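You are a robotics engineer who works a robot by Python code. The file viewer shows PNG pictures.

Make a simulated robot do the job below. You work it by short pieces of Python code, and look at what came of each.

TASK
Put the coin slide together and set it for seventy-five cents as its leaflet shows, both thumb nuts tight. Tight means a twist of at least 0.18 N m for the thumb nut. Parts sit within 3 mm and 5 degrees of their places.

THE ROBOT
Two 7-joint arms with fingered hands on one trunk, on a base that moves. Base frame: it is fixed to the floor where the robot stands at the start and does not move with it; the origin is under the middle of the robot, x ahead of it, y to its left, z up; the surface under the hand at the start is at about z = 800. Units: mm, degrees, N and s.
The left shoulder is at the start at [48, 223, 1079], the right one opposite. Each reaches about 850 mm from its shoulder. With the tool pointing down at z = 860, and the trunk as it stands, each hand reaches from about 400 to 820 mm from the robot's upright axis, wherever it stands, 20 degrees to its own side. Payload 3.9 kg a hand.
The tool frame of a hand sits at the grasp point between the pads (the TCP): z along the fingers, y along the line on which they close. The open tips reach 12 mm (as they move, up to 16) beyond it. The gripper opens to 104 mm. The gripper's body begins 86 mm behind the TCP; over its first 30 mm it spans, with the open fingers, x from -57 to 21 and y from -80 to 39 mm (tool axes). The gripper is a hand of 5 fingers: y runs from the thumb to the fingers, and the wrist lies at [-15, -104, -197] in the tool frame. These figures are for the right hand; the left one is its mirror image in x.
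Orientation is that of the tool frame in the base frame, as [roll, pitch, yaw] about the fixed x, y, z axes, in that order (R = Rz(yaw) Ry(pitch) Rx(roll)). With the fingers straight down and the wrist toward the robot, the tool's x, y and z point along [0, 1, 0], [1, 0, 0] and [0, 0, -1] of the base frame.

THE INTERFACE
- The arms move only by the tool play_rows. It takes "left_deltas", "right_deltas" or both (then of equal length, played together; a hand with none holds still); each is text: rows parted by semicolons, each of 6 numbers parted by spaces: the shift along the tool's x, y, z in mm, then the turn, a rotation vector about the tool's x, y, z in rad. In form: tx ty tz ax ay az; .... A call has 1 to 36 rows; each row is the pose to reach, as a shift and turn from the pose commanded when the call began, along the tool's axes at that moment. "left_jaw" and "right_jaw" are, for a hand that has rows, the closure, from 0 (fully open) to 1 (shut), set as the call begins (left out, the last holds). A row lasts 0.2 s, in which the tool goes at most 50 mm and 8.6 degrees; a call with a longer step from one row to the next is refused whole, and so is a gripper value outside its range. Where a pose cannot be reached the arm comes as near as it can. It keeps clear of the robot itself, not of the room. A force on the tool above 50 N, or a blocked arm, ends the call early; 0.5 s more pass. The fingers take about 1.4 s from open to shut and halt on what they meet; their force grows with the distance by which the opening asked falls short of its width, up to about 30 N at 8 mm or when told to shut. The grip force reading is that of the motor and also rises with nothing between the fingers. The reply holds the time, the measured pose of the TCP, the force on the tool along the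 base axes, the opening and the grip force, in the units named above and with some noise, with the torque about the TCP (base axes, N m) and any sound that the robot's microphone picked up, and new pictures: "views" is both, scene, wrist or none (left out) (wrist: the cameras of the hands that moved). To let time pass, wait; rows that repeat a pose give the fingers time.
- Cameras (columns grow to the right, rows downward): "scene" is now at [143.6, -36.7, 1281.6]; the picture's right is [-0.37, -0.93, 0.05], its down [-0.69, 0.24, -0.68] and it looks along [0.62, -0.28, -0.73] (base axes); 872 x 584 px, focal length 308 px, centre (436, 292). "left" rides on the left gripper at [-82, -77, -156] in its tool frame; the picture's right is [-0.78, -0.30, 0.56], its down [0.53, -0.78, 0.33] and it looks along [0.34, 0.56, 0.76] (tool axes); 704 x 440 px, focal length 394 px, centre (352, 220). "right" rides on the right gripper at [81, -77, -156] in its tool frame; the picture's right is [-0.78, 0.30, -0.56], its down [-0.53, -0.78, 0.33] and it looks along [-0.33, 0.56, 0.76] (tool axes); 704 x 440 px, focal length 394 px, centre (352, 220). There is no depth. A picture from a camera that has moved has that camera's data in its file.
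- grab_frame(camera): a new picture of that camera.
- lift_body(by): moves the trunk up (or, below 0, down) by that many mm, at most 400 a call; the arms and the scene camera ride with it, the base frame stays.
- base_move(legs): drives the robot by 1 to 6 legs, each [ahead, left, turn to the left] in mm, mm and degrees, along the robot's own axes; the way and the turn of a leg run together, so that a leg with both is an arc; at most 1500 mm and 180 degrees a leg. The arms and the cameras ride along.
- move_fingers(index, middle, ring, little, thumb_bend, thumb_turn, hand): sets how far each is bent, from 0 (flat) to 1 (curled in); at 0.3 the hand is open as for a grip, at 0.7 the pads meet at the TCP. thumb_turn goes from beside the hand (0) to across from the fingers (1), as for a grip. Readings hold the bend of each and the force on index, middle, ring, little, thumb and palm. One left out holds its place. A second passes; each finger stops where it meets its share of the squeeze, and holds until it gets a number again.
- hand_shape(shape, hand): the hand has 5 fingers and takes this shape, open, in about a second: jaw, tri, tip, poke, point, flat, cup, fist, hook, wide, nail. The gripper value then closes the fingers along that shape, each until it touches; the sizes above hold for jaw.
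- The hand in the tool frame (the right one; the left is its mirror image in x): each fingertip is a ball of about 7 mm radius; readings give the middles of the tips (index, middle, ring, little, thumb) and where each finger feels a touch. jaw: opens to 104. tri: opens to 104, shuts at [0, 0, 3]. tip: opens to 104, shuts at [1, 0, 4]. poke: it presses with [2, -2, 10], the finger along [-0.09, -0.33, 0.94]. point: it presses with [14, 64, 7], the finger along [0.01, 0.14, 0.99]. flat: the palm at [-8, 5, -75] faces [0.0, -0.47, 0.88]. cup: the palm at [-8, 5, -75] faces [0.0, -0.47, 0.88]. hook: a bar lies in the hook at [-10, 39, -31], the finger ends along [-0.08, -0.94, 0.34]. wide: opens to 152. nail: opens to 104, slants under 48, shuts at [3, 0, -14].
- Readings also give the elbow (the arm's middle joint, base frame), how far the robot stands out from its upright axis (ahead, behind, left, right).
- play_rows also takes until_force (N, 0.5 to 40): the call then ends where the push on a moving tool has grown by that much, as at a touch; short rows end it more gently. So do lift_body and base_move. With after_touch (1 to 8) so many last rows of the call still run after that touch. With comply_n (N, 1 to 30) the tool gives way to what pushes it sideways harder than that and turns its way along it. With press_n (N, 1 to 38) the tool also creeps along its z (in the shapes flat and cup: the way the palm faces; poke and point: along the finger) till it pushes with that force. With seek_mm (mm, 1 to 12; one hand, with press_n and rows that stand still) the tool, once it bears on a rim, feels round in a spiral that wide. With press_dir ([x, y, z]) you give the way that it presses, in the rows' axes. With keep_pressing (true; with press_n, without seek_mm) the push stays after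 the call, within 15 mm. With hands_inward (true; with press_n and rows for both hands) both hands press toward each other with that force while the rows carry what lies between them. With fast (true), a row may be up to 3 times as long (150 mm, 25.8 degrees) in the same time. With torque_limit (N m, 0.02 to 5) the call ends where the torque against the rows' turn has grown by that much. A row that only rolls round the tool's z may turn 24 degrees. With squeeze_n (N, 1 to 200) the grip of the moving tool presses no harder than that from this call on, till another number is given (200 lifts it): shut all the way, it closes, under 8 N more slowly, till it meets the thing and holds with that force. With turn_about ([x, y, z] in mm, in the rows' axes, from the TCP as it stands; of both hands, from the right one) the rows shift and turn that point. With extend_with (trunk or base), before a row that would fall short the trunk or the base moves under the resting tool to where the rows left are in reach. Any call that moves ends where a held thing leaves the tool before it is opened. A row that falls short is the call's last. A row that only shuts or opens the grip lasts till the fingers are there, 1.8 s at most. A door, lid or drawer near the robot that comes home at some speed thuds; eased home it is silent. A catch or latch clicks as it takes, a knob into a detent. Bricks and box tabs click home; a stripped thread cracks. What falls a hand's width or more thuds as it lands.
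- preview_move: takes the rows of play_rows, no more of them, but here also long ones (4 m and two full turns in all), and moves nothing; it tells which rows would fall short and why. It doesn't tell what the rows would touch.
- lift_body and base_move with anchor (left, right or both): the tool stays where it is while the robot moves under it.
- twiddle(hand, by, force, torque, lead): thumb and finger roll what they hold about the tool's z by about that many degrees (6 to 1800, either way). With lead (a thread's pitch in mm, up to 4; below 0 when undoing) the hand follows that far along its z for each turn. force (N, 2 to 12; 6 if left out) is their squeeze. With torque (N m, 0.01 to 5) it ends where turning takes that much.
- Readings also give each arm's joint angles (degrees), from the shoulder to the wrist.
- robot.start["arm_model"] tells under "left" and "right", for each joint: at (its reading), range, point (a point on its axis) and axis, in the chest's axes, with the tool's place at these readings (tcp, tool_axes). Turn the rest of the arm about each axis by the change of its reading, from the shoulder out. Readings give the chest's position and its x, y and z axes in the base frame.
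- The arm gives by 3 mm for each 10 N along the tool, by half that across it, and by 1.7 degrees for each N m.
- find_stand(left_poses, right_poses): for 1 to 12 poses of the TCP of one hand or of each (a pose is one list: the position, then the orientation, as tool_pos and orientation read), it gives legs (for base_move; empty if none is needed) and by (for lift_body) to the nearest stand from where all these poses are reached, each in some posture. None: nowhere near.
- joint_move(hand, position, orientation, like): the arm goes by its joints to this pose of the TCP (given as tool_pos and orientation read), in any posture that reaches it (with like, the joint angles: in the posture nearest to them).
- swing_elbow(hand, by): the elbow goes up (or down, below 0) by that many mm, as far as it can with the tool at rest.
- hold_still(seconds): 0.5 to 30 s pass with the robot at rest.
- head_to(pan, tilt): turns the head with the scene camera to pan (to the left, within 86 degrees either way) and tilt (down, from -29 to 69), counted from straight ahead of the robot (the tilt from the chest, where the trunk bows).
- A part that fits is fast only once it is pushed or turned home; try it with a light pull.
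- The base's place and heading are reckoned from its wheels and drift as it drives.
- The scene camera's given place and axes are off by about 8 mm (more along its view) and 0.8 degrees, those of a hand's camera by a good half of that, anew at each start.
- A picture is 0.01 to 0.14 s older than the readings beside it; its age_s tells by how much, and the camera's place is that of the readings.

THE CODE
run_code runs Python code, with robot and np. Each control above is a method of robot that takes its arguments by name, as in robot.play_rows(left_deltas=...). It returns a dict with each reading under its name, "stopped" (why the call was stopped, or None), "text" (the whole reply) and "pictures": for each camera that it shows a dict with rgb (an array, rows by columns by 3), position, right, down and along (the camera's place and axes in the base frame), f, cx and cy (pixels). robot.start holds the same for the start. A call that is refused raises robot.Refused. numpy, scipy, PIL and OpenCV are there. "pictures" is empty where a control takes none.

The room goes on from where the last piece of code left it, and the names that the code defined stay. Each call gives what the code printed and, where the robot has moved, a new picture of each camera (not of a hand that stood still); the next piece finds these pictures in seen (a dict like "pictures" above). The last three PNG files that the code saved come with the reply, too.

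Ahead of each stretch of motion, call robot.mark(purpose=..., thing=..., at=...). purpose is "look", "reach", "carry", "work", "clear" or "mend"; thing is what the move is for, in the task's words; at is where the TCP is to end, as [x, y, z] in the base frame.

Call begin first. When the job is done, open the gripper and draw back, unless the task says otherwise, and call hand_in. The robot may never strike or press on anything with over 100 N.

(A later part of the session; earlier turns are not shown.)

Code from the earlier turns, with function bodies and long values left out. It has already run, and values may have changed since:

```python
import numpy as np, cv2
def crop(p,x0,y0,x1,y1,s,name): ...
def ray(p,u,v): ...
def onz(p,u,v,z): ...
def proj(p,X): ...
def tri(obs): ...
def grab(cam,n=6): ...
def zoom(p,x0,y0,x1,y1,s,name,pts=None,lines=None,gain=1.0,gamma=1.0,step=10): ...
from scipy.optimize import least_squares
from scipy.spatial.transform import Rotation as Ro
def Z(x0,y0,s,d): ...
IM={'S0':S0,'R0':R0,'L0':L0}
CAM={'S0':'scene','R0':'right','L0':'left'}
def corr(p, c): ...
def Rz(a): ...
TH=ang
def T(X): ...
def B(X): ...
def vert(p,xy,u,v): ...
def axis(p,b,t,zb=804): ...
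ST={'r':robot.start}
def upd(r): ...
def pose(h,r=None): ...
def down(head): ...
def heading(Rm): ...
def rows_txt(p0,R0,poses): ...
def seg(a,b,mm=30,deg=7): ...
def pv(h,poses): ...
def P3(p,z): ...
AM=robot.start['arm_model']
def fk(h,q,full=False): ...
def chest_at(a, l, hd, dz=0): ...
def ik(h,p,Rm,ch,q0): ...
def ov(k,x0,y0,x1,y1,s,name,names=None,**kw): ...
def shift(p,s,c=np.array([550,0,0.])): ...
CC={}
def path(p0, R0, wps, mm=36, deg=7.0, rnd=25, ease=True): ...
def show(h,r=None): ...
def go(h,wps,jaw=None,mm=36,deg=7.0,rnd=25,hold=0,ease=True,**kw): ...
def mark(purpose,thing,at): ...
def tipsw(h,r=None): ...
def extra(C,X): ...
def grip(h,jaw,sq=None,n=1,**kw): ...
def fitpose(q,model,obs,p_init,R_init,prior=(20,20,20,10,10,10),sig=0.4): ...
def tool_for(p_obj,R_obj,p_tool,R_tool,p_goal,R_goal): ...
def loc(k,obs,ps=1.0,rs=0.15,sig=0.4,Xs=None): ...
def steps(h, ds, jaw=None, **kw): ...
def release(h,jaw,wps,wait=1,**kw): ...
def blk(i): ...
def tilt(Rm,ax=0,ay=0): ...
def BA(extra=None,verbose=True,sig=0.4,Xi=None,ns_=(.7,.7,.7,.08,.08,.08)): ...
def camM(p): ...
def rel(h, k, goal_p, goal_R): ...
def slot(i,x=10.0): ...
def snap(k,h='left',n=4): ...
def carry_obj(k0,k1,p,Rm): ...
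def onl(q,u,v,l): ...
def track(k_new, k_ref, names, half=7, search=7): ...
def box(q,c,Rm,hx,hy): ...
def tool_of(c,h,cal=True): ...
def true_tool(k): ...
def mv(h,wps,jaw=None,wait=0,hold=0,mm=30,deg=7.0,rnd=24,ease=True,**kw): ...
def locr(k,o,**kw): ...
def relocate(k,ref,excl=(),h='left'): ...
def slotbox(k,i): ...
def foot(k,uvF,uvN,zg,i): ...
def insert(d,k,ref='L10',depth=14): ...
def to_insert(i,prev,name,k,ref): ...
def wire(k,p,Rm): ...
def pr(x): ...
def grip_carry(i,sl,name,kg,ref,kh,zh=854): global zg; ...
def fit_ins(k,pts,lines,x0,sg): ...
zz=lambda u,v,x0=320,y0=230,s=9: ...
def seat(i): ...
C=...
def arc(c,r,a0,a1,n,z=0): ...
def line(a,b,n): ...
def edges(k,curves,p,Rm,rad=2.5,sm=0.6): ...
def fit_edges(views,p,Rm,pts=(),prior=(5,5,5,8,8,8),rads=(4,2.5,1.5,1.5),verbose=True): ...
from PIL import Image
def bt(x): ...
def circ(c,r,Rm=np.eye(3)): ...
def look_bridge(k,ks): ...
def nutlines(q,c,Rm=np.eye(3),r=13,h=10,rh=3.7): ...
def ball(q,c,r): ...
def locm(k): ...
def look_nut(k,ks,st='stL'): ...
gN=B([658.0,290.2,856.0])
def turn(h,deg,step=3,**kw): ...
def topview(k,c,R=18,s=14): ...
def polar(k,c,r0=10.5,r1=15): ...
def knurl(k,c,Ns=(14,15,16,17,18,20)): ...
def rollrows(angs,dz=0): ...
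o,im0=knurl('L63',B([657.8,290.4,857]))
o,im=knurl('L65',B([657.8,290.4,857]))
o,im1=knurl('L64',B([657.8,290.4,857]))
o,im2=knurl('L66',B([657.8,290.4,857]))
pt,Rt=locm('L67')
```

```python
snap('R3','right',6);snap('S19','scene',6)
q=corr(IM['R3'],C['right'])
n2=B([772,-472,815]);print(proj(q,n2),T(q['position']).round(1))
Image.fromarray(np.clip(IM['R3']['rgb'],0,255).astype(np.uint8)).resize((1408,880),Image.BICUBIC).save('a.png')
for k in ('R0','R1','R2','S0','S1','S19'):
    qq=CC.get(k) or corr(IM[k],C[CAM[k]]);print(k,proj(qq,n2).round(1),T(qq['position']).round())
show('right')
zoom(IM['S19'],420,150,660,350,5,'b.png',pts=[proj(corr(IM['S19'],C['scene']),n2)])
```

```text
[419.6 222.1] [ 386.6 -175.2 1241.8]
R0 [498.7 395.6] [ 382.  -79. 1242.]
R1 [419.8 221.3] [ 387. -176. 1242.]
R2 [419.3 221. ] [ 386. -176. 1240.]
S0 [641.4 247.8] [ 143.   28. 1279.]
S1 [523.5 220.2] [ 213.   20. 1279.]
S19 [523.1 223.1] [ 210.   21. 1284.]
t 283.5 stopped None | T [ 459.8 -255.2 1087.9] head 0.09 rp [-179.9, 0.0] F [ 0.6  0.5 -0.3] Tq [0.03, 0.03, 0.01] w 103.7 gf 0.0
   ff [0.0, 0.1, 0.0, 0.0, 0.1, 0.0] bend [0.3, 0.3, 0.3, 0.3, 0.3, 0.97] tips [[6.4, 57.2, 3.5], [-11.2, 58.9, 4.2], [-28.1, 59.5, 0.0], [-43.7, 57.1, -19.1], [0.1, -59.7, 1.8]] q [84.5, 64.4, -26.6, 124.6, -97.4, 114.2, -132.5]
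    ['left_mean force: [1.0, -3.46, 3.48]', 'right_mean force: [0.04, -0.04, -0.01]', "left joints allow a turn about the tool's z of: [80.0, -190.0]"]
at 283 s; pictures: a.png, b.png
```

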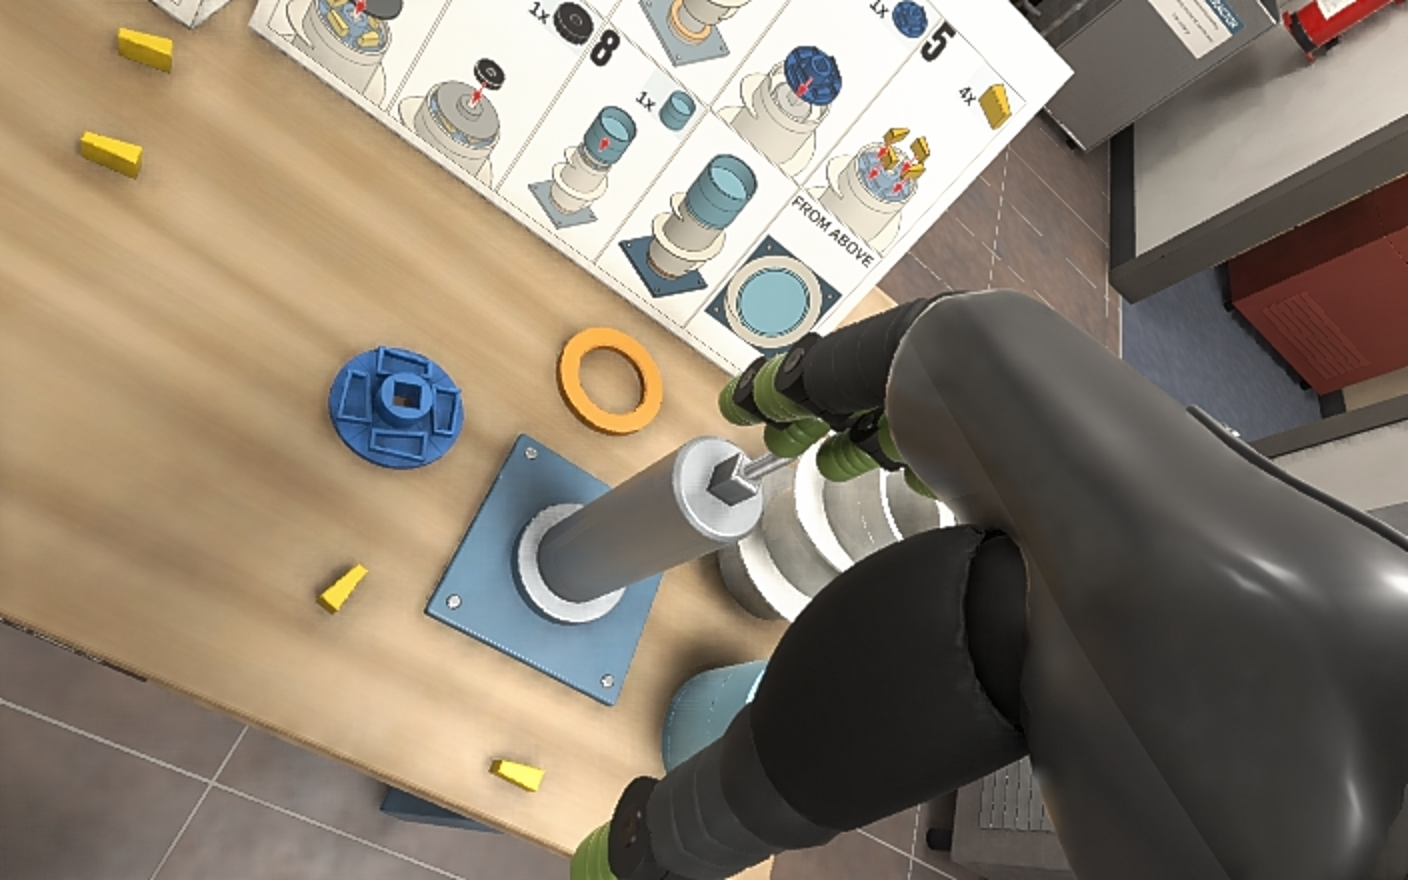

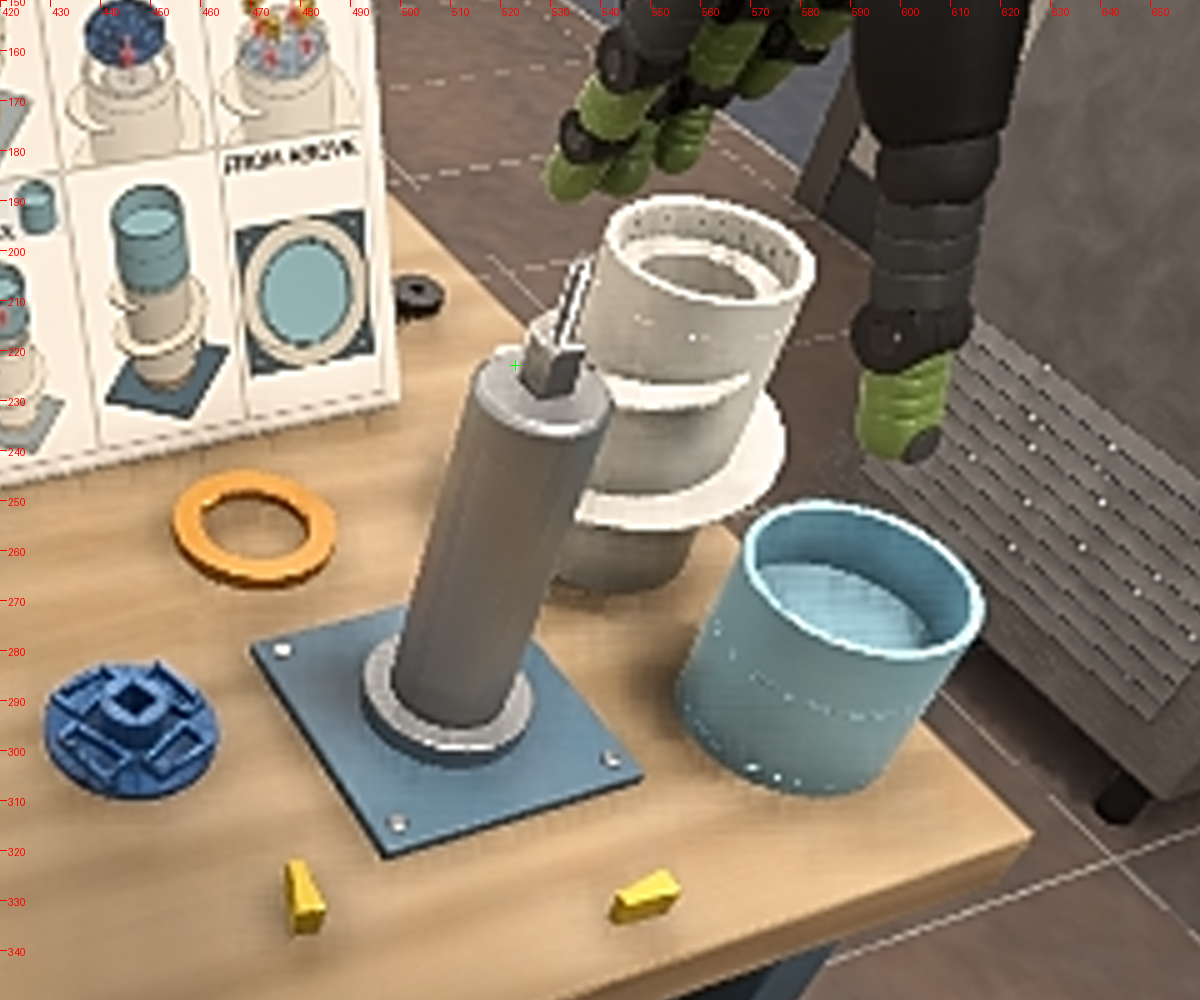

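```python
zoom(IM['S0'],590,190,730,320,8,'a.png',pts=[proj(CC['S0'],n2)])
Image.fromarray(np.clip(IM['S0']['rgb'],0,255).astype(np.uint8)).resize((1744,1168),Image.BICUBIC).save('b.png')
for k in IM:
    qq=CC.get(k) or corr(IM[k],C[CAM[k]]);uv=proj(qq,n2)
    if (n2-qq['position'])@qq['along']>0 and 0<uv[0]<2*qq['cx'] and 0<uv[1]<2*qq['cy'] and k[0]!='S': print(k,uv.round(),T(qq['position']).round())
```

```text
R0 [499. 396.] [ 382.  -79. 1242.]
R1 [420. 221.] [ 387. -176. 1242.]
R2 [419. 221.] [ 386. -176. 1240.]
R3 [420. 222.] [ 387. -175. 1242.]
at 283 s; pictures: a.png, b.png
```

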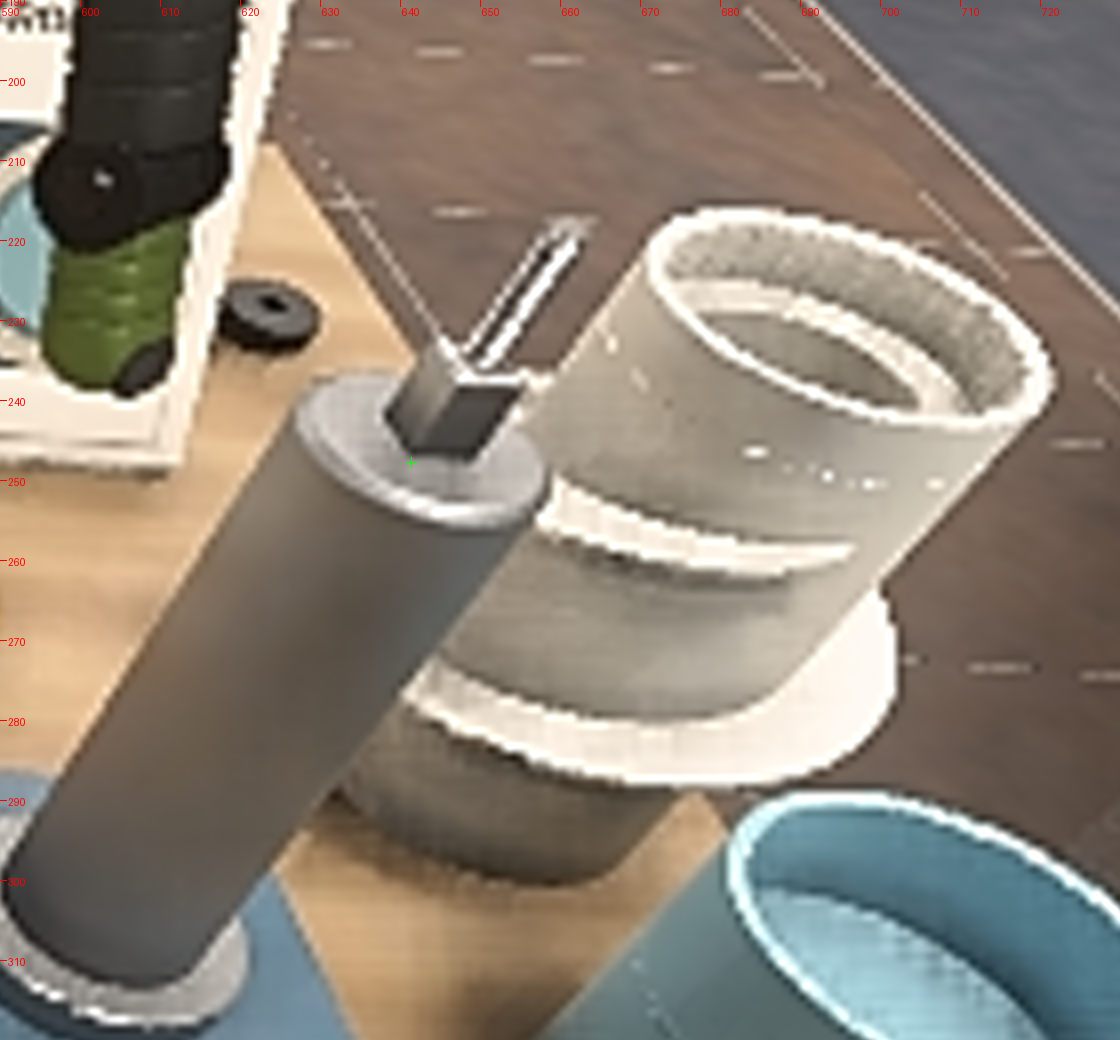

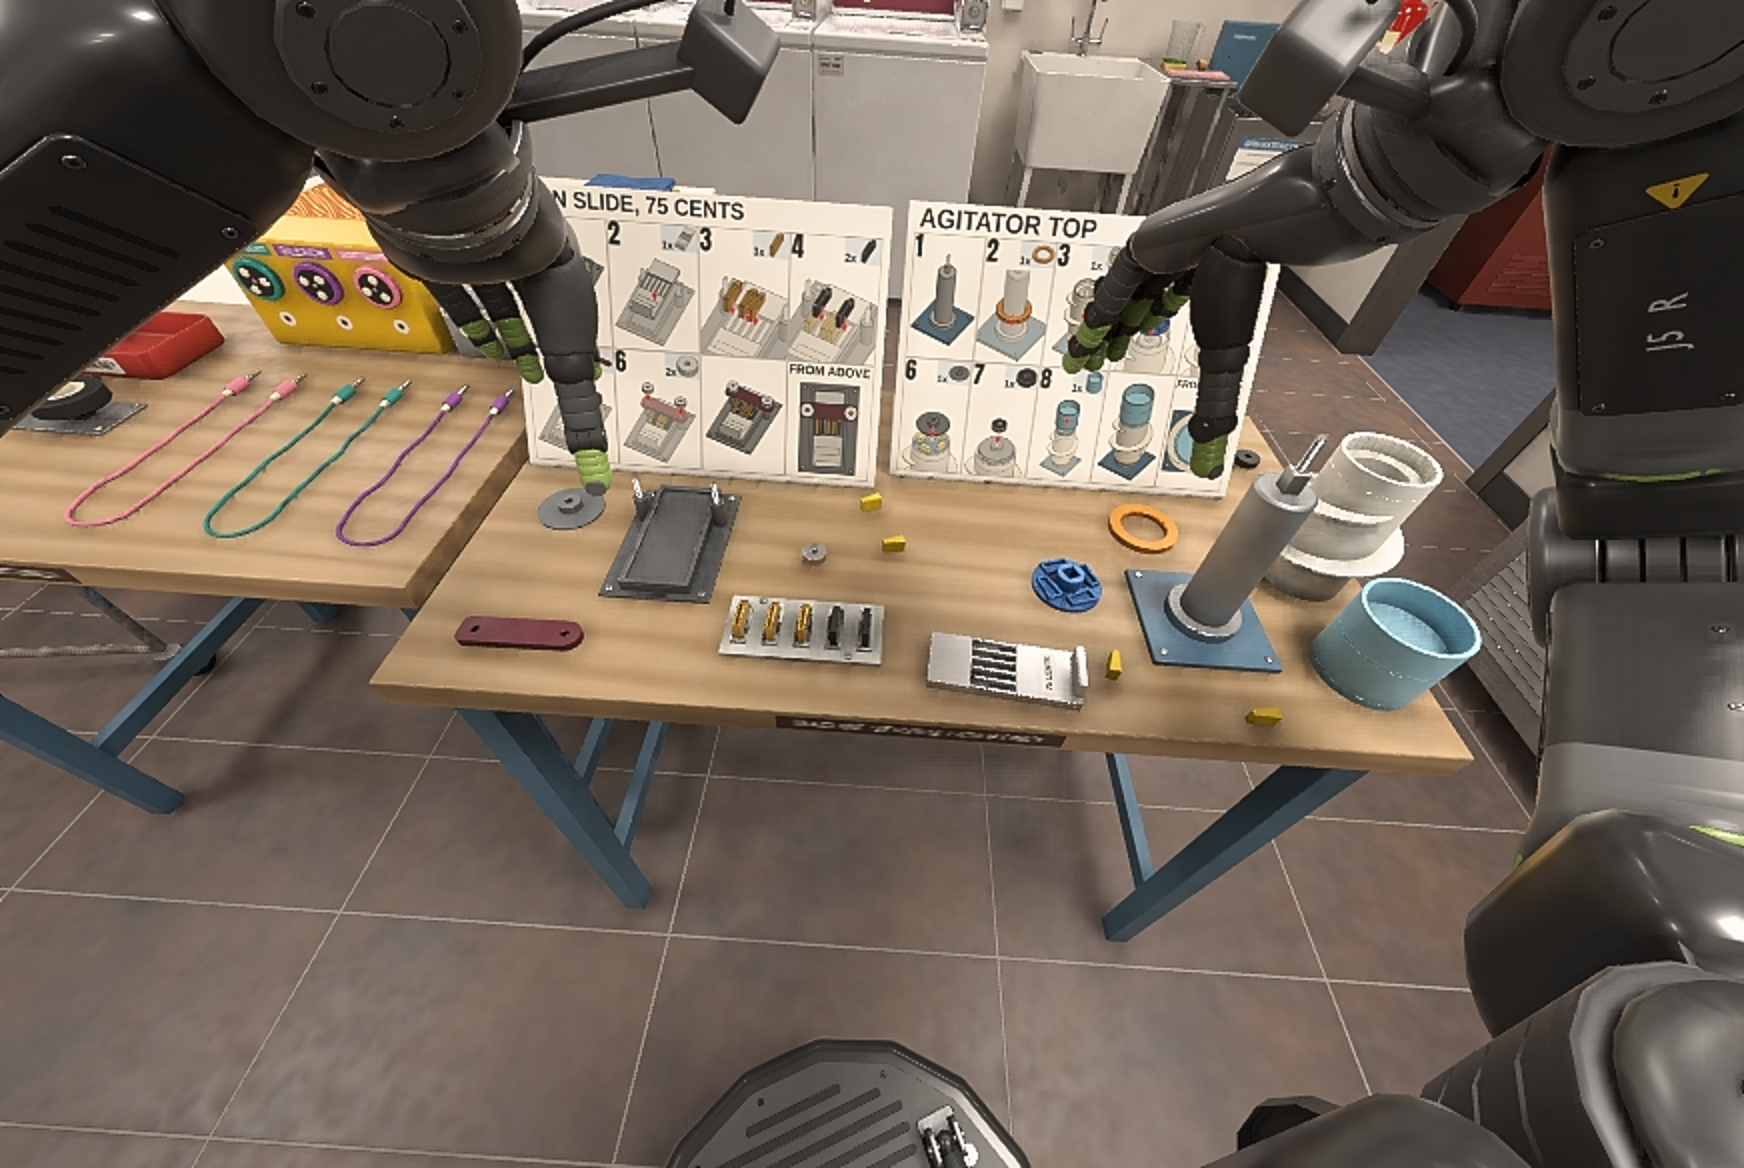

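```python
for k,f in (('R0','a.png'),('R1','b.png'),('R2','c.png')):
    qq=CC.get(k) or corr(IM[k],C['right']);u,v=proj(qq,n2).astype(int)
    zoom(IM[k],u-70,max(0,v-70),u+70,min(440,v+50),7,f,pts=[proj(qq,n2)])
```

```text
at 283 s; pictures: a.png, b.png, c.png
```

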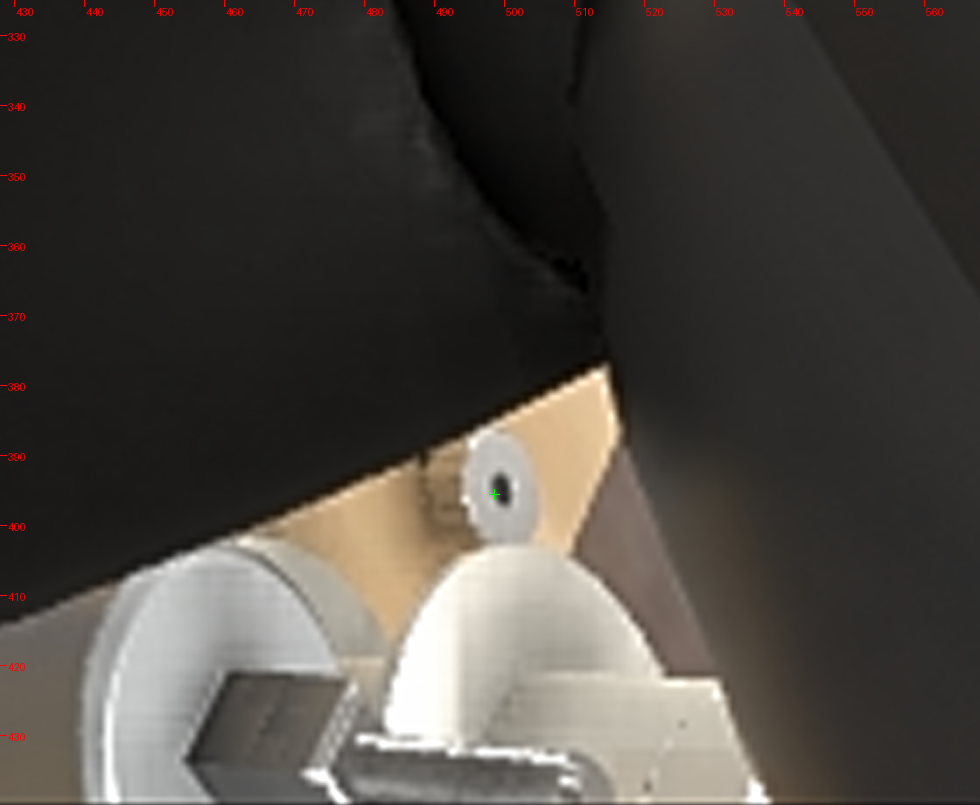

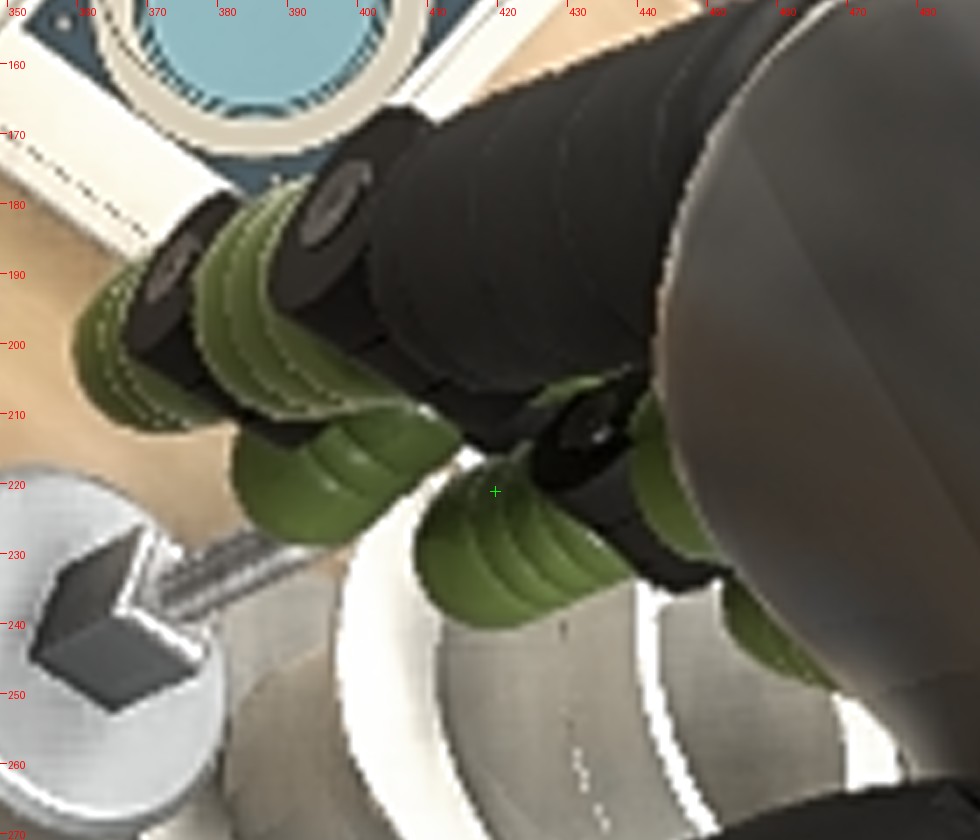

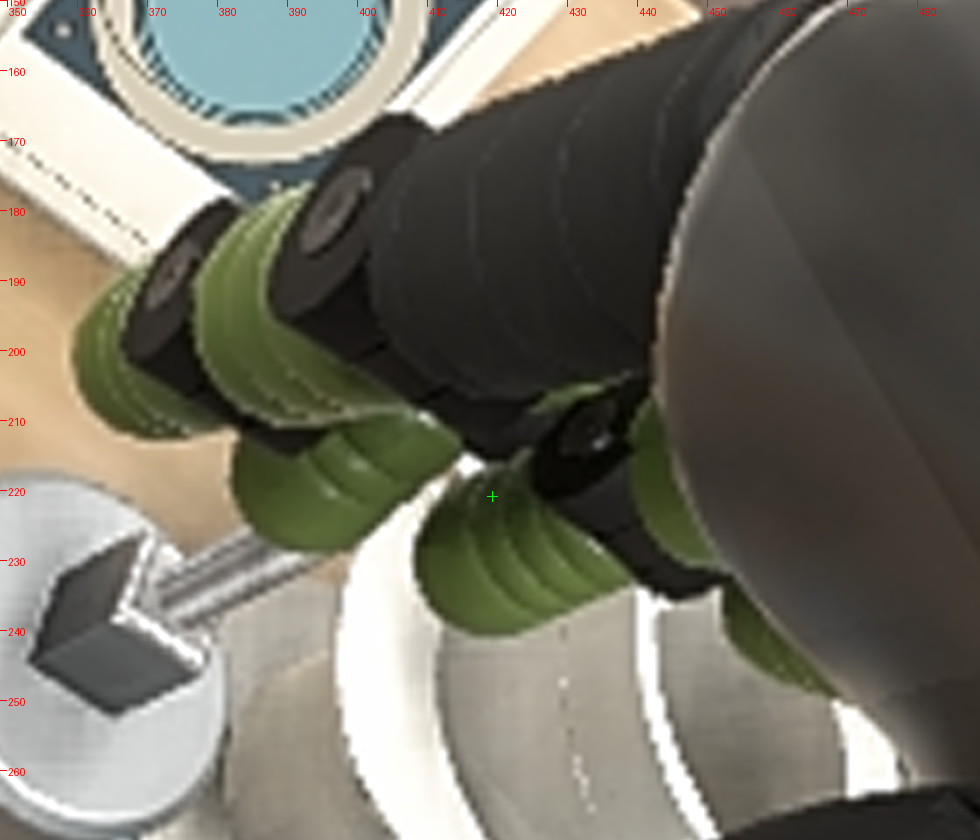

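```python
n2=onz(CC['R0'],499.6,394.8,815);print(T(n2))
print(robot.start['arm_model']['right'])
```

```text
[ 774.6 -472.9  815. ]
{'at': [85.82, 63.89, -26.53, 124.38, -97.08, 115.17, -132.37], 'range': [[-66.0, 170.0], [-23.0, 147.0], [-147.0, 147.0], [2.0, 144.0], [-164.0, 164.0], [-115.0, 115.0], [-172.0, 172.0]], 'point': [[38.2, -151.8, 0.7], [38.2, -221.4, 0.8], [81.3, -309.6, -2.1], [191.2, -511.6, 8.2], [216.8, -459.3, 88.1], [244.6, -321.5, 238.1], [283.3, -321.6, 199.0]], 'axis': [[-0.0002, -1.0, 0.0016], [-0.0713, -0.0015, -0.9975], [0.4388, -0.8981, -0.03], [-0.7695, -0.3928, 0.5035], [0.1351, 0.6705, 0.7295], [-0.5246, 0.673, -0.5214], [0.7033, -0.0025, -0.7109]], 'slides': [False, False, False, False, False, False, False], 'tcp': [374.5, -307.0, 56.6], 'tool_axes': [[0.0009, 1.0, -0.0027], [0.991, -0.0005, 0.1339], [0.1339, -0.0028, -0.991]]}
at 283 s; pictures: none, as the robot has not moved
```

```python
CYL={'auger':(640,-447,48,960),'flight':(640,-447,68,925),'post':(571,-316,27,985),'stud':(571,-316,8,1022),'cup':(515,-457,55,884),'cap':(855,-460,20,820)}
def dcyl(P_,c):
    d=np.hypot(P_[:,0]-c[0],P_[:,1]-c[1])-c[2];dz=P_[:,2]-c[3]
    return np.where((d>0)&(dz>0),np.hypot(d,dz),np.maximum(d,dz))
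def dleaf(P_):
    u=np.array([111,0,268.]);L=np.linalg.norm(u);u/=L;Q=P_-[771,0,801]
    s=np.clip(Q@u,0,L);l=np.clip(Q[:,1],-405,15);return np.linalg.norm(Q-s[:,None]*u-np.c_[0*l,l,0*l],axis=1)-4
def hand_spheres(op=45):
    S=[((0,op/2+7,3),8),((0,-op/2-7,3),9),((3,op/2+14,-25),10),((5,op/2+16,-55),12),((0,-op/2-14,-25),12),((0,-op/2-25,-60),18),((-3,-58,-100),24)]
    for x in (5,-12,-28,-45): S+=[((x,25,-95),15),((x,-10,-115),20),((x,-50,-140),22)]
    for x in (-10,-27,-43): S+=[((x,30,-55),11),((x,10,-38),10)]
    S+=[((-15,-80,-170),42),((-15,-104,-197),50),((81,-77,-156),18),((88,-88,-172),30),((45,-95,-185),16)]
    return np.array([s[0] for s in S],float),np.array([s[1] for s in S],float)
def clear_(p,Rm,q,ch,op=45):
    P_,r_=hand_spheres(op);W=T(p+P_@Rm.T)
    pts=[T(ch[1]@x+ch[0]) for x in fk('right',q,True)[2]]
    arm=np.array([pts[1]+(pts[3]-pts[1])*t for t in np.linspace(0,1,8)]+[pts[3]+(pts[5]-pts[3])*t for t in np.linspace(0,1,10)])
    out={}
    for nm,(PP,rr) in {'hand':(W,r_),'arm':(arm,np.full(len(arm),60))}.items():
        d={k:(dcyl(PP,c)-rr).min() for k,c in CYL.items()};d['leaf']=(dleaf(PP)-rr).min()
        k=min(d,key=d.get);out[nm]=(k,round(d[k]))
    return out,pts[3].round(),pts[5].round()
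q0=np.array(ST['r']['right_joint angles'])
def sim(stand,wps,q0=q0,p0=None,verbose=True):
    ch=chest_at(*stand);q=q0.copy()
    ps=path(*p0,wps,mm=45,deg=9,rnd=40,ease=False)
    for p,Rm in ps:
        q,e,el=ik('right',p,Rm,ch,q);c,el,wr=clear_(p,Rm,q,ch)
        if verbose: print(T(p).round(),round(heading(Rm)-TH),'e',round(e,1),q.round().astype(int).tolist(),c,el)
    return q
N2=np.array([774.6,-472.9,813.7])
for stand in [(140,-250,0),(140,-300,0),(150,-330,10)]:
    print(stand)
    Rw=Rz(stand[2]);p0=(B(np.r_[stand[:2],0]+Rw@[391,-309,1088]),down(TH+stand[2]))
    sim(stand,[(B([720,-530,1050]),down(TH+60)),(B(N2+[0,-10,150]),down(TH+90)),(B(N2),down(TH+90))],p0=p0)
```

```text
(140, -250, 0)
[ 558. -555. 1083.] 8 e 0.0 [126, 75, -81, 119, -88, 89, -142] {'hand': ('auger', 130), 'arm': ('cup', 274)} [ 280. -783. 1134.]
[ 584. -551. 1077.] 17 e 0.0 [123, 72, -82, 114, -86, 84, -153] {'hand': ('auger', 117), 'arm': ('cup', 272)} [ 293. -779. 1134.]
[ 611. -547. 1072.] 25 e 0.0 [111, 69, -70, 107, -85, 84, -164] {'hand': ('auger', 108), 'arm': ('cup', 265)} [ 319. -771. 1118.]
[ 637. -543. 1067.] 34 e 8.4 [93, 61, -49, 101, -90, 90, -172] {'hand': ('auger', 101), 'arm': ('cup', 244)} [ 361. -752. 1081.]
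[ 664. -539. 1061.] 42 e 39.2 [98, 59, -58, 100, -90, 86, -172] {'hand': ('auger', 97), 'arm': ('cup', 244)} [ 369. -746. 1094.]
[ 690. -535. 1056.] 51 e 70.2 [105, 58, -68, 99, -90, 79, -172] {'hand': ('auger', 96), 'arm': ('auger', 235)} [ 374. -742. 1110.]
[ 715. -529. 1047.] 59 e 99.4 [113, 57, -83, 99, -90, 70, -172] {'hand': ('auger', 94), 'arm': ('auger', 219)} [ 373. -738. 1134.]
[ 733. -518. 1029.] 67 e 123.4 [130, 55, -112, 103, -90, 51, -172] {'hand': ('auger', 85), 'arm': ('auger', 183)} [ 364. -730. 1183.]
[ 749. -505. 1004.] 76 e 139.4 [147, 43, -147, 107, -94, 19, -172] {'hand': ('auger', 75), 'arm': ('auger', 130)} [ 359. -690. 1257.]
[ 764. -492.  979.] 84 e 152.0 [142, 41, -147, 105, -102, 13, -172] {'hand': ('leaf', 66), 'arm': ('auger', 95)} [ 381. -681. 1245.]
[ 774. -482.  940.] 90 e 154.1 [136, 40, -147, 102, -110, 7, -172] {'hand': ('leaf', 42), 'arm': ('auger', 55)} [ 402. -674. 1226.]
[ 775. -479.  898.] 90 e 145.7 [130, 39, -147, 100, -113, 4, -172] {'hand': ('leaf', 31), 'arm': ('auger', 22)} [ 417. -672. 1206.]
[ 775. -476.  856.] 90 e 137.0 [125, 38, -147, 97, -117, 1, -172] {'hand': ('leaf', 26), 'arm': ('auger', -7)} [ 430. -668. 1185.]
[ 775. -473.  814.] 90 e 41.1 [89, 14, -147, 2, -164, -92, -105] {'hand': ('leaf', 20), 'arm': ('auger', 29)} [ 503. -539. 1017.]
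(140, -300, 0)
[ 558. -598. 1083.] 8 e 0.0 [127, 74, -81, 120, -88, 89, -141] {'hand': ('auger', 153), 'arm': ('cup', 280)} [ 283. -832. 1137.]
[ 584. -587. 1077.] 17 e 0.0 [124, 71, -83, 115, -86, 83, -150] {'hand': ('auger', 135), 'arm': ('cup', 280)} [ 299. -826. 1139.]
[ 611. -576. 1072.] 25 e 0.0 [114, 67, -74, 109, -85, 82, -160] {'hand': ('auger', 121), 'arm': ('cup', 278)} [ 327. -816. 1127.]
[ 637. -565. 1067.] 34 e 0.0 [102, 61, -61, 102, -86, 85, -171] {'hand': ('auger', 110), 'arm': ('cup', 268)} [ 362. -800. 1104.]
[ 664. -554. 1061.] 42 e 25.4 [98, 56, -57, 99, -90, 86, -172] {'hand': ('auger', 102), 'arm': ('cup', 257)} [ 387. -783. 1093.]
[ 690. -542. 1056.] 51 e 54.6 [103, 54, -66, 98, -90, 80, -172] {'hand': ('auger', 99), 'arm': ('auger', 244)} [ 396. -775. 1108.]
[ 715. -531. 1047.] 59 e 82.9 [109, 52, -77, 98, -90, 72, -172] {'hand': ('auger', 95), 'arm': ('auger', 226)} [ 399. -769. 1127.]
[ 733. -518. 1029.] 67 e 107.7 [119, 51, -96, 100, -90, 58, -172] {'hand': ('auger', 85), 'arm': ('auger', 194)} [ 395. -765. 1160.]
[ 749. -505. 1004.] 76 e 127.6 [142, 42, -137, 105, -90, 25, -172] {'hand': ('auger', 75), 'arm': ('auger', 142)} [ 380. -731. 1246.]
[ 764. -492.  979.] 84 e 140.6 [142, 35, -147, 104, -97, 10, -172] {'hand': ('leaf', 66), 'arm': ('auger', 103)} [ 395. -703. 1259.]
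[ 774. -482.  940.] 90 e 143.0 [136, 34, -147, 102, -105, 5, -172] {'hand': ('leaf', 42), 'arm': ('auger', 64)} [ 417. -696. 1239.]
[ 775. -479.  898.] 90 e 135.0 [130, 33, -147, 99, -108, 3, -172] {'hand': ('leaf', 31), 'arm': ('auger', 33)} [ 433. -692. 1218.]
[ 775. -476.  856.] 90 e 126.8 [125, 32, -147, 96, -111, 1, -172] {'hand': ('leaf', 26), 'arm': ('auger', 5)} [ 447. -688. 1196.]
[ 775. -473.  814.] 90 e 42.5 [89, 9, -147, 2, -164, -90, -102] {'hand': ('leaf', 20), 'arm': ('auger', 41)} [ 508. -564. 1017.]
(150, -330, 10)
[ 611. -560. 1082.] 18 e 0.0 [126, 75, -80, 120, -87, 89, -142] {'hand': ('auger', 123), 'arm': ('cup', 247)} [ 377. -833. 1132.]
[ 632. -554. 1075.] 27 e 0.0 [123, 74, -81, 115, -85, 84, -153] {'hand': ('auger', 114), 'arm': ('cup', 247)} [ 386. -829. 1130.]
[ 654. -548. 1069.] 35 e 0.0 [110, 71, -69, 110, -85, 84, -164] {'hand': ('auger', 107), 'arm': ('cup', 244)} [ 407. -819. 1113.]
[ 676. -542. 1063.] 43 e 6.1 [89, 63, -43, 104, -90, 92, -172] {'hand': ('auger', 102), 'arm': ('cup', 227)} [ 446. -793. 1069.]
[ 698. -536. 1056.] 52 e 36.0 [93, 62, -51, 103, -90, 88, -172] {'hand': ('auger', 99), 'arm': ('cup', 228)} [ 453. -788. 1080.]
[ 718. -528. 1046.] 60 e 64.9 [99, 61, -61, 103, -90, 82, -172] {'hand': ('auger', 95), 'arm': ('auger', 226)} [ 455. -785. 1094.]
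[ 735. -517. 1027.] 68 e 90.7 [110, 62, -80, 105, -90, 71, -172] {'hand': ('auger', 84), 'arm': ('auger', 204)} [ 451. -786. 1120.]
[ 750. -504. 1003.] 76 e 113.0 [136, 58, -121, 109, -90, 47, -172] {'hand': ('auger', 74), 'arm': ('auger', 161)} [ 435. -778. 1189.]
[ 765. -491.  977.] 85 e 128.6 [147, 48, -147, 111, -95, 22, -172] {'hand': ('leaf', 64), 'arm': ('auger', 113)} [ 436. -744. 1243.]
[ 774. -482.  938.] 90 e 131.5 [140, 46, -147, 109, -103, 17, -172] {'hand': ('leaf', 41), 'arm': ('auger', 73)} [ 457. -734. 1228.]
[ 775. -478.  897.] 90 e 123.4 [135, 45, -147, 107, -106, 14, -172] {'hand': ('leaf', 31), 'arm': ('auger', 39)} [ 472. -729. 1210.]
[ 775. -476.  855.] 90 e 115.0 [129, 45, -147, 104, -110, 10, -172] {'hand': ('leaf', 26), 'arm': ('auger', 10)} [ 486. -723. 1190.]
[ 775. -473.  814.] 90 e 107.0 [123, 43, -147, 101, -113, 6, -172] {'hand': ('leaf', 20), 'arm': ('auger', -9)} [ 499. -715. 1170.]
at 283 s; pictures: none, as the robot has not moved
```

```python
rg=np.array(AM['right']['range'])
def ik3(p,Rm,ch,q3,q0):
    pc=ch[1].T@(np.asarray(p)-ch[0]);Rc_=ch[1].T@Rm
    def f(x):
        q=np.r_[x[:2],q3,x[2:]];a,b=fk('right',q);return np.r_[(a-pc),Ro.from_matrix(b.T@Rc_).as_rotvec()*200]
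    s=least_squares(f,np.r_[q0[:2],q0[3:]],max_nfev=40);return np.r_[s.x[:2],q3,s.x[2:]],np.linalg.norm(s.fun)
def fam(stand,p,Rm,dz=0):
    ch=chest_at(*stand,dz=dz);q=np.array([82,50,-70,95,-55,75,-120.])
    for q3 in (-10,-25,-40,-55,-70,-85,-100):
        q,e=ik3(p,Rm,ch,q3,q if q3!=-10 else np.array([50,40,-10,80,-90,90,-140.]));c,el,wr=clear_(p,Rm,q,ch)
        ok=((q>rg[:,0])&(q<rg[:,1])).all()
        print('  ',q.round().astype(int).tolist(),round(e,1),'OK' if ok and e<1 else '--',c,el)
for stand in [(140,-250,0),(140,-330,0),(140,-400,0),(150,-400,20)]:
    for hd in (90,75):
        print(stand,hd);fam(stand,B(N2),down(TH+hd))
```

```text
(140, -250, 0) 90
   [75, 13, -10, 34, -128, 102, -268] 0.0 -- {'hand': ('leaf', 20), 'arm': ('auger', 12)} [ 491. -544.  974.]
   [76, 17, -25, 34, -113, 98, -266] 0.0 -- {'hand': ('leaf', 20), 'arm': ('auger', 22)} [ 488. -561.  981.]
   [78, 21, -40, 34, -99, 93, -264] 0.0 -- {'hand': ('leaf', 20), 'arm': ('auger', 32)} [ 487. -576.  993.]
   [82, 23, -55, 34, -85, 89, -264] 0.0 -- {'hand': ('leaf', 20), 'arm': ('auger', 41)} [ 487. -588. 1007.]
   [85, 25, -70, 34, -71, 85, -265] 0.0 -- {'hand': ('leaf', 20), 'arm': ('auger', 47)} [ 487. -595. 1023.]
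   [90, 26, -85, 34, -58, 81, -267] 0.0 -- {'hand': ('leaf', 20), 'arm': ('auger', 52)} [ 489. -598. 1040.]
   [94, 26, -100, 34, -45, 78, -269] 0.0 -- {'hand': ('leaf', 20), 'arm': ('auger', 57)} [ 491. -598. 1057.]
(140, -250, 0) 75
   [67, 16, -10, 50, -126, 97, -249] 0.0 -- {'hand': ('leaf', 18), 'arm': ('flight', 13)} [ 470. -558.  934.]
   [69, 22, -25, 50, -112, 91, -246] 0.0 -- {'hand': ('leaf', 18), 'arm': ('flight', 28)} [ 466. -586.  947.]
   [72, 27, -40, 50, -99, 85, -244] 0.0 -- {'hand': ('leaf', 18), 'arm': ('flight', 41)} [ 464. -609.  966.]
   [77, 31, -55, 50, -86, 79, -244] 0.0 -- {'hand': ('leaf', 18), 'arm': ('auger', 49)} [ 464. -626.  989.]
   [83, 33, -70, 50, -74, 73, -245] 0.0 -- {'hand': ('leaf', 18), 'arm': ('auger', 56)} [ 465. -636. 1013.]
   [89, 34, -85, 50, -62, 68, -247] 0.0 -- {'hand': ('leaf', 18), 'arm': ('auger', 61)} [ 467. -641. 1038.]
   [95, 34, -100, 50, -49, 63, -251] 0.0 -- {'hand': ('leaf', 18), 'arm': ('auger', 64)} [ 470. -640. 1063.]
(140, -330, 0) 90
   [72, 6, -10, 40, -130, 100, -260] 0.0 -- {'hand': ('leaf', 20), 'arm': ('flight', 27)} [ 491. -583.  958.]
   [74, 11, -25, 40, -115, 95, -257] 0.0 -- {'hand': ('leaf', 20), 'arm': ('flight', 40)} [ 491. -606.  966.]
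   [76, 15, -40, 40, -101, 90, -255] 0.0 -- {'hand': ('leaf', 20), 'arm': ('auger', 51)} [ 492. -625.  979.]
   [80, 18, -55, 40, -87, 85, -255] 0.0 -- {'hand': ('leaf', 20), 'arm': ('auger', 60)} [ 493. -640.  996.]
   [85, 20, -70, 40, -74, 80, -256] 0.0 -- {'hand': ('leaf', 20), 'arm': ('auger', 66)} [ 495. -649. 1016.]
   [89, 21, -85, 40, -60, 75, -258] 0.0 -- {'hand': ('leaf', 20), 'arm': ('auger', 71)} [ 498. -654. 1037.]
   [94, 21, -100, 40, -46, 71, -261] 0.0 -- {'hand': ('leaf', 20), 'arm': ('auger', 74)} [ 500. -653. 1059.]
(140, -330, 0) 75
   [65, 8, -10, 54, -132, 96, -243] 0.0 -- {'hand': ('leaf', 18), 'arm': ('flight', 23)} [ 473. -593.  922.]
   [67, 14, -25, 54, -117, 90, -238] 0.0 -- {'hand': ('leaf', 18), 'arm': ('flight', 39)} [ 473. -626.  934.]
   [71, 20, -40, 54, -104, 83, -236] 0.0 -- {'hand': ('leaf', 18), 'arm': ('flight', 52)} [ 474. -653.  954.]
   [76, 24, -55, 54, -91, 76, -235] 0.0 -- {'hand': ('leaf', 18), 'arm': ('flight', 63)} [ 476. -673.  979.]
   [82, 27, -70, 54, -79, 69, -236] 0.0 -- {'hand': ('leaf', 18), 'arm': ('auger', 68)} [ 479. -686. 1006.]
   [88, 28, -85, 54, -66, 63, -238] 0.0 -- {'hand': ('leaf', 18), 'arm': ('auger', 72)} [ 482. -691. 1035.]
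   [95, 28, -100, 54, -53, 58, -241] 0.0 -- {'hand': ('leaf', 18), 'arm': ('auger', 74)} [ 486. -690. 1064.]
(140, -400, 0) 90
   [72, -1, -10, 39, -134, 96, -256] 0.0 -- {'hand': ('leaf', 20), 'arm': ('flight', 41)} [ 493. -613.  959.]
   [74, 4, -25, 39, -119, 92, -253] 0.0 -- {'hand': ('leaf', 20), 'arm': ('flight', 51)} [ 496. -635.  966.]
   [77, 8, -40, 39, -105, 87, -251] 0.0 -- {'hand': ('leaf', 20), 'arm': ('flight', 61)} [ 498. -655.  978.]
   [80, 11, -55, 39, -90, 82, -250] 0.0 -- {'hand': ('leaf', 20), 'arm': ('flight', 70)} [ 502. -670.  995.]
   [85, 13, -70, 39, -76, 77, -251] 0.0 -- {'hand': ('leaf', 20), 'arm': ('auger', 76)} [ 505. -680. 1015.]
   [89, 14, -85, 39, -62, 72, -252] 0.0 -- {'hand': ('leaf', 20), 'arm': ('auger', 80)} [ 507. -685. 1036.]
   [94, 14, -100, 39, -47, 68, -256] 0.0 -- {'hand': ('leaf', 20), 'arm': ('auger', 83)} [ 510. -684. 1058.]
(140, -400, 0) 75
   [65, 0, -10, 54, -138, 93, -239] 0.0 -- {'hand': ('leaf', 18), 'arm': ('flight', 33)} [ 475. -618.  921.]
   [67, 7, -25, 54, -123, 87, -234] 0.0 -- {'hand': ('leaf', 18), 'arm': ('flight', 48)} [ 479. -653.  932.]
   [71, 13, -40, 54, -109, 81, -231] 0.0 -- {'hand': ('leaf', 18), 'arm': ('flight', 60)} [ 484. -681.  950.]
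   [76, 17, -55, 54, -96, 74, -229] 0.0 -- {'hand': ('leaf', 18), 'arm': ('flight', 68)} [ 489. -703.  975.]
   [82, 20, -70, 54, -83, 67, -229] 0.0 -- {'hand': ('leaf', 18), 'arm': ('auger', 74)} [ 493. -717. 1003.]
   [88, 21, -85, 54, -70, 60, -231] 0.0 -- {'hand': ('leaf', 18), 'arm': ('auger', 76)} [ 497. -723. 1033.]
   [95, 21, -100, 54, -56, 55, -234] 0.0 -- {'hand': ('leaf', 18), 'arm': ('auger', 78)} [ 501. -722. 1063.]
(150, -400, 20) 90
   [52, 30, -10, 75, -114, 100, -237] 0.0 -- {'hand': ('leaf', 20), 'arm': ('flight', 51)} [ 527. -669.  889.]
   [55, 39, -25, 75, -101, 90, -234] 0.0 -- {'hand': ('leaf', 20), 'arm': ('flight', 70)} [ 533. -709.  918.]
   [61, 45, -40, 75, -90, 81, -233] 0.0 -- {'hand': ('leaf', 20), 'arm': ('flight', 82)} [ 538. -735.  951.]
   [69, 50, -55, 75, -81, 74, -234] 0.0 -- {'hand': ('leaf', 20), 'arm': ('flight', 89)} [ 542. -750.  983.]
   [77, 53, -70, 75, -73, 67, -236] 0.0 -- {'hand': ('leaf', 20), 'arm': ('flight', 93)} [ 547. -758. 1013.]
   [86, 54, -85, 75, -64, 62, -238] 0.0 -- {'hand': ('leaf', 20), 'arm': ('flight', 95)} [ 551. -761. 1042.]
   [96, 54, -100, 75, -56, 57, -241] 0.0 -- {'hand': ('leaf', 20), 'arm': ('flight', 96)} [ 554. -759. 1070.]
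(150, -400, 20) 75
   [47, 32, -10, 84, -117, 93, -221] 0.0 -- {'hand': ('leaf', 18), 'arm': ('flight', 51)} [ 512. -686.  878.]
   [51, 42, -25, 84, -105, 82, -217] 0.0 -- {'hand': ('leaf', 18), 'arm': ('flight', 67)} [ 519. -729.  913.]
   [58, 49, -40, 84, -96, 73, -215] 0.0 -- {'hand': ('leaf', 18), 'arm': ('flight', 76)} [ 525. -756.  949.]
   [66, 54, -55, 84, -88, 65, -215] 0.0 -- {'hand': ('leaf', 18), 'arm': ('flight', 79)} [ 530. -770.  983.]
   [76, 57, -70, 84, -81, 59, -216] 0.0 -- {'hand': ('leaf', 18), 'arm': ('flight', 80)} [ 534. -778. 1014.]
   [86, 58, -85, 84, -74, 53, -217] 0.0 -- {'hand': ('leaf', 18), 'arm': ('flight', 80)} [ 539. -780. 1043.]
   [96, 58, -100, 84, -67, 48, -220] 0.0 -- {'hand': ('leaf', 18), 'arm': ('flight', 80)} [ 542. -778. 1071.]
at 283 s; pictures: none, as the robot has not moved
```

```python
print(AM['left']['at'],AM['left']['range'])
def one(stand,p,Rm,q3=-70,dz=0,q=None):
    ch=chest_at(*stand,dz=dz)
    q,e=ik3(p,Rm,ch,q3,np.array([82,30,-70,70,-75,75,-200.]) if q is None else q);c,el,wr=clear_(p,Rm,q,ch)
    ok=((q>rg[:,0])&(q<rg[:,1])).all()
    return q.round().astype(int).tolist(),round(e,1),'OK' if ok and e<1 else '--',c,el
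for hd in (-30,0,20,40,60,75,90,105,120): print(hd,one((140,-330,0),B(N2),down(TH+hd)))
print('stud')
for st in [(69,54,0),(110,-30,0),(140,-100,0),(140,-100,20)]:
  for hd in (-20,0,20,40,60,90): print(st,hd,one(st,B([658,206,856]),down(TH+hd))[:3])
```

```text
[104.91, 13.19, -62.58, 98.09, 62.19, -111.39, 72.51] [[-66.0, 170.0], [-23.0, 147.0], [-147.0, 147.0], [2.0, 144.0], [-164.0, 164.0], [-115.0, 115.0], [-172.0, 172.0]]
-30 ([77, 23, -70, 80, -148, 92, -100], np.float64(0.0), 'OK', {'hand': ('auger', -16), 'arm': ('auger', -17)}, array([ 480., -662.,  977.]))
0 ([76, 31, -70, 85, -138, 73, -128], np.float64(0.0), 'OK', {'hand': ('auger', -11), 'arm': ('auger', -9)}, array([ 461., -706.,  982.]))
20 ([77, 34, -70, 83, -124, 62, -152], np.float64(0.0), 'OK', {'hand': ('auger', -8), 'arm': ('auger', 4)}, array([ 454., -722.,  988.]))
40 ([78, 35, -70, 76, -106, 57, -182], np.float64(0.0), '--', {'hand': ('auger', -8), 'arm': ('auger', 30)}, array([ 455., -723.,  994.]))
60 ([80, 32, -70, 65, -88, 61, -214], np.float64(0.0), '--', {'hand': ('auger', -4), 'arm': ('auger', 57)}, array([ 466., -709., 1000.]))
75 ([82, 27, -70, 54, -79, 69, -236], np.float64(0.0), '--', {'hand': ('leaf', 18), 'arm': ('auger', 68)}, array([ 479., -686., 1006.]))
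90 ([85, 20, -70, 40, -74, 80, -256], np.float64(0.0), '--', {'hand': ('leaf', 20), 'arm': ('auger', 66)}, array([ 495., -649., 1016.]))
105 ([90, 5, -70, 7, -74, 94, -283], np.float64(0.5), '--', {'hand': ('leaf', 13), 'arm': ('auger', 39)}, array([ 514., -562., 1044.]))
120 ([90, 4, -70, 7, -77, 99, -295], np.float64(16.1), '--', {'hand': ('leaf', 6), 'arm': ('auger', 35)}, array([ 515., -555., 1047.]))
stud
(69, 54, 0) -20 ([84, -21, -70, 49, -154, 94, -100], np.float64(0.0), 'OK')
(69, 54, 0) 0 ([82, -13, -70, 60, -149, 86, -115], np.float64(0.0), 'OK')
(69, 54, 0) 20 ([82, -7, -70, 65, -141, 76, -133], np.float64(0.0), 'OK')
(69, 54, 0) 40 ([82, -4, -70, 64, -128, 67, -156], np.float64(0.0), 'OK')
(69, 54, 0) 60 ([84, -4, -70, 57, -110, 62, -184], np.float64(0.0), '--')
(69, 54, 0) 90 ([89, -12, -70, 30, -84, 70, -234], np.float64(0.0), '--')
(110, -30, 0) -20 ([87, -39, -70, 25, -154, 88, -98], np.float64(0.0), '--')
(110, -30, 0) 0 ([82, -28, -70, 46, -153, 85, -112], np.float64(0.0), '--')
(110, -30, 0) 20 ([81, -21, -70, 55, -146, 77, -129], np.float64(0.0), 'OK')
(110, -30, 0) 40 ([82, -16, -70, 56, -134, 68, -151], np.float64(0.0), 'OK')
(110, -30, 0) 60 ([84, -15, -70, 51, -117, 62, -178], np.float64(0.0), '--')
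(110, -30, 0) 90 ([90, -24, -70, 23, -87, 67, -230], np.float64(0.0), '--')
(140, -100, 0) -20 ([91, -53, -70, 7, -153, 79, -97], np.float64(20.6), '--')
(140, -100, 0) 0 ([90, -49, -70, 11, -149, 73, -115], np.float64(0.0), '--')
(140, -100, 0) 20 ([84, -35, -70, 37, -148, 73, -129], np.float64(0.0), '--')
(140, -100, 0) 40 ([83, -30, -70, 42, -136, 66, -150], np.float64(0.0), '--')
(140, -100, 0) 60 ([85, -28, -70, 37, -119, 60, -177], np.float64(0.0), '--')
(140, -100, 0) 90 ([93, -38, -70, 7, -85, 62, -232], np.float64(9.3), '--')
(140, -100, 20) -20 ([85, -21, -70, 45, -153, 103, -86], np.float64(0.0), 'OK')
(140, -100, 20) 0 ([82, -12, -70, 60, -153, 97, -99], np.float64(0.0), 'OK')
(140, -100, 20) 20 ([81, -5, -70, 69, -148, 88, -115], np.float64(0.0), 'OK')
(140, -100, 20) 40 ([81, 0, -70, 72, -139, 77, -133], np.float64(0.0), 'OK')
(140, -100, 20) 60 ([82, 3, -70, 71, -126, 68, -156], np.float64(0.0), 'OK')
(140, -100, 20) 90 ([85, 2, -70, 58, -99, 64, -200], np.float64(0.0), '--')
at 283 s; pictures: none, as the robot has not moved
```

```python
q=corr(IM['S19'],C['scene'])
for nm,uv,z in (('cab foot',(645,313),0),('cab foot2',(588,262),0),('blue foot',(743,391),10),('blue stick',(765,383),30),('leg',(511,437),0)):
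    print(nm,T(onz(q,*uv,z)).round())
zoom(IM['S19'],560,0,872,584,2.5,'a.png',step=20)
zoom(IM['S0'],560,0,872,584,2.5,'b.png',step=20)
```

```text
cab foot [  781. -1518.     0.]
cab foot2 [ 1237. -1501.     0.]
blue foot [  268. -1573.    10.]
blue stick [  257. -1689.    30.]
leg [ 469. -466.    0.]
at 283 s; pictures: a.png, b.png
```

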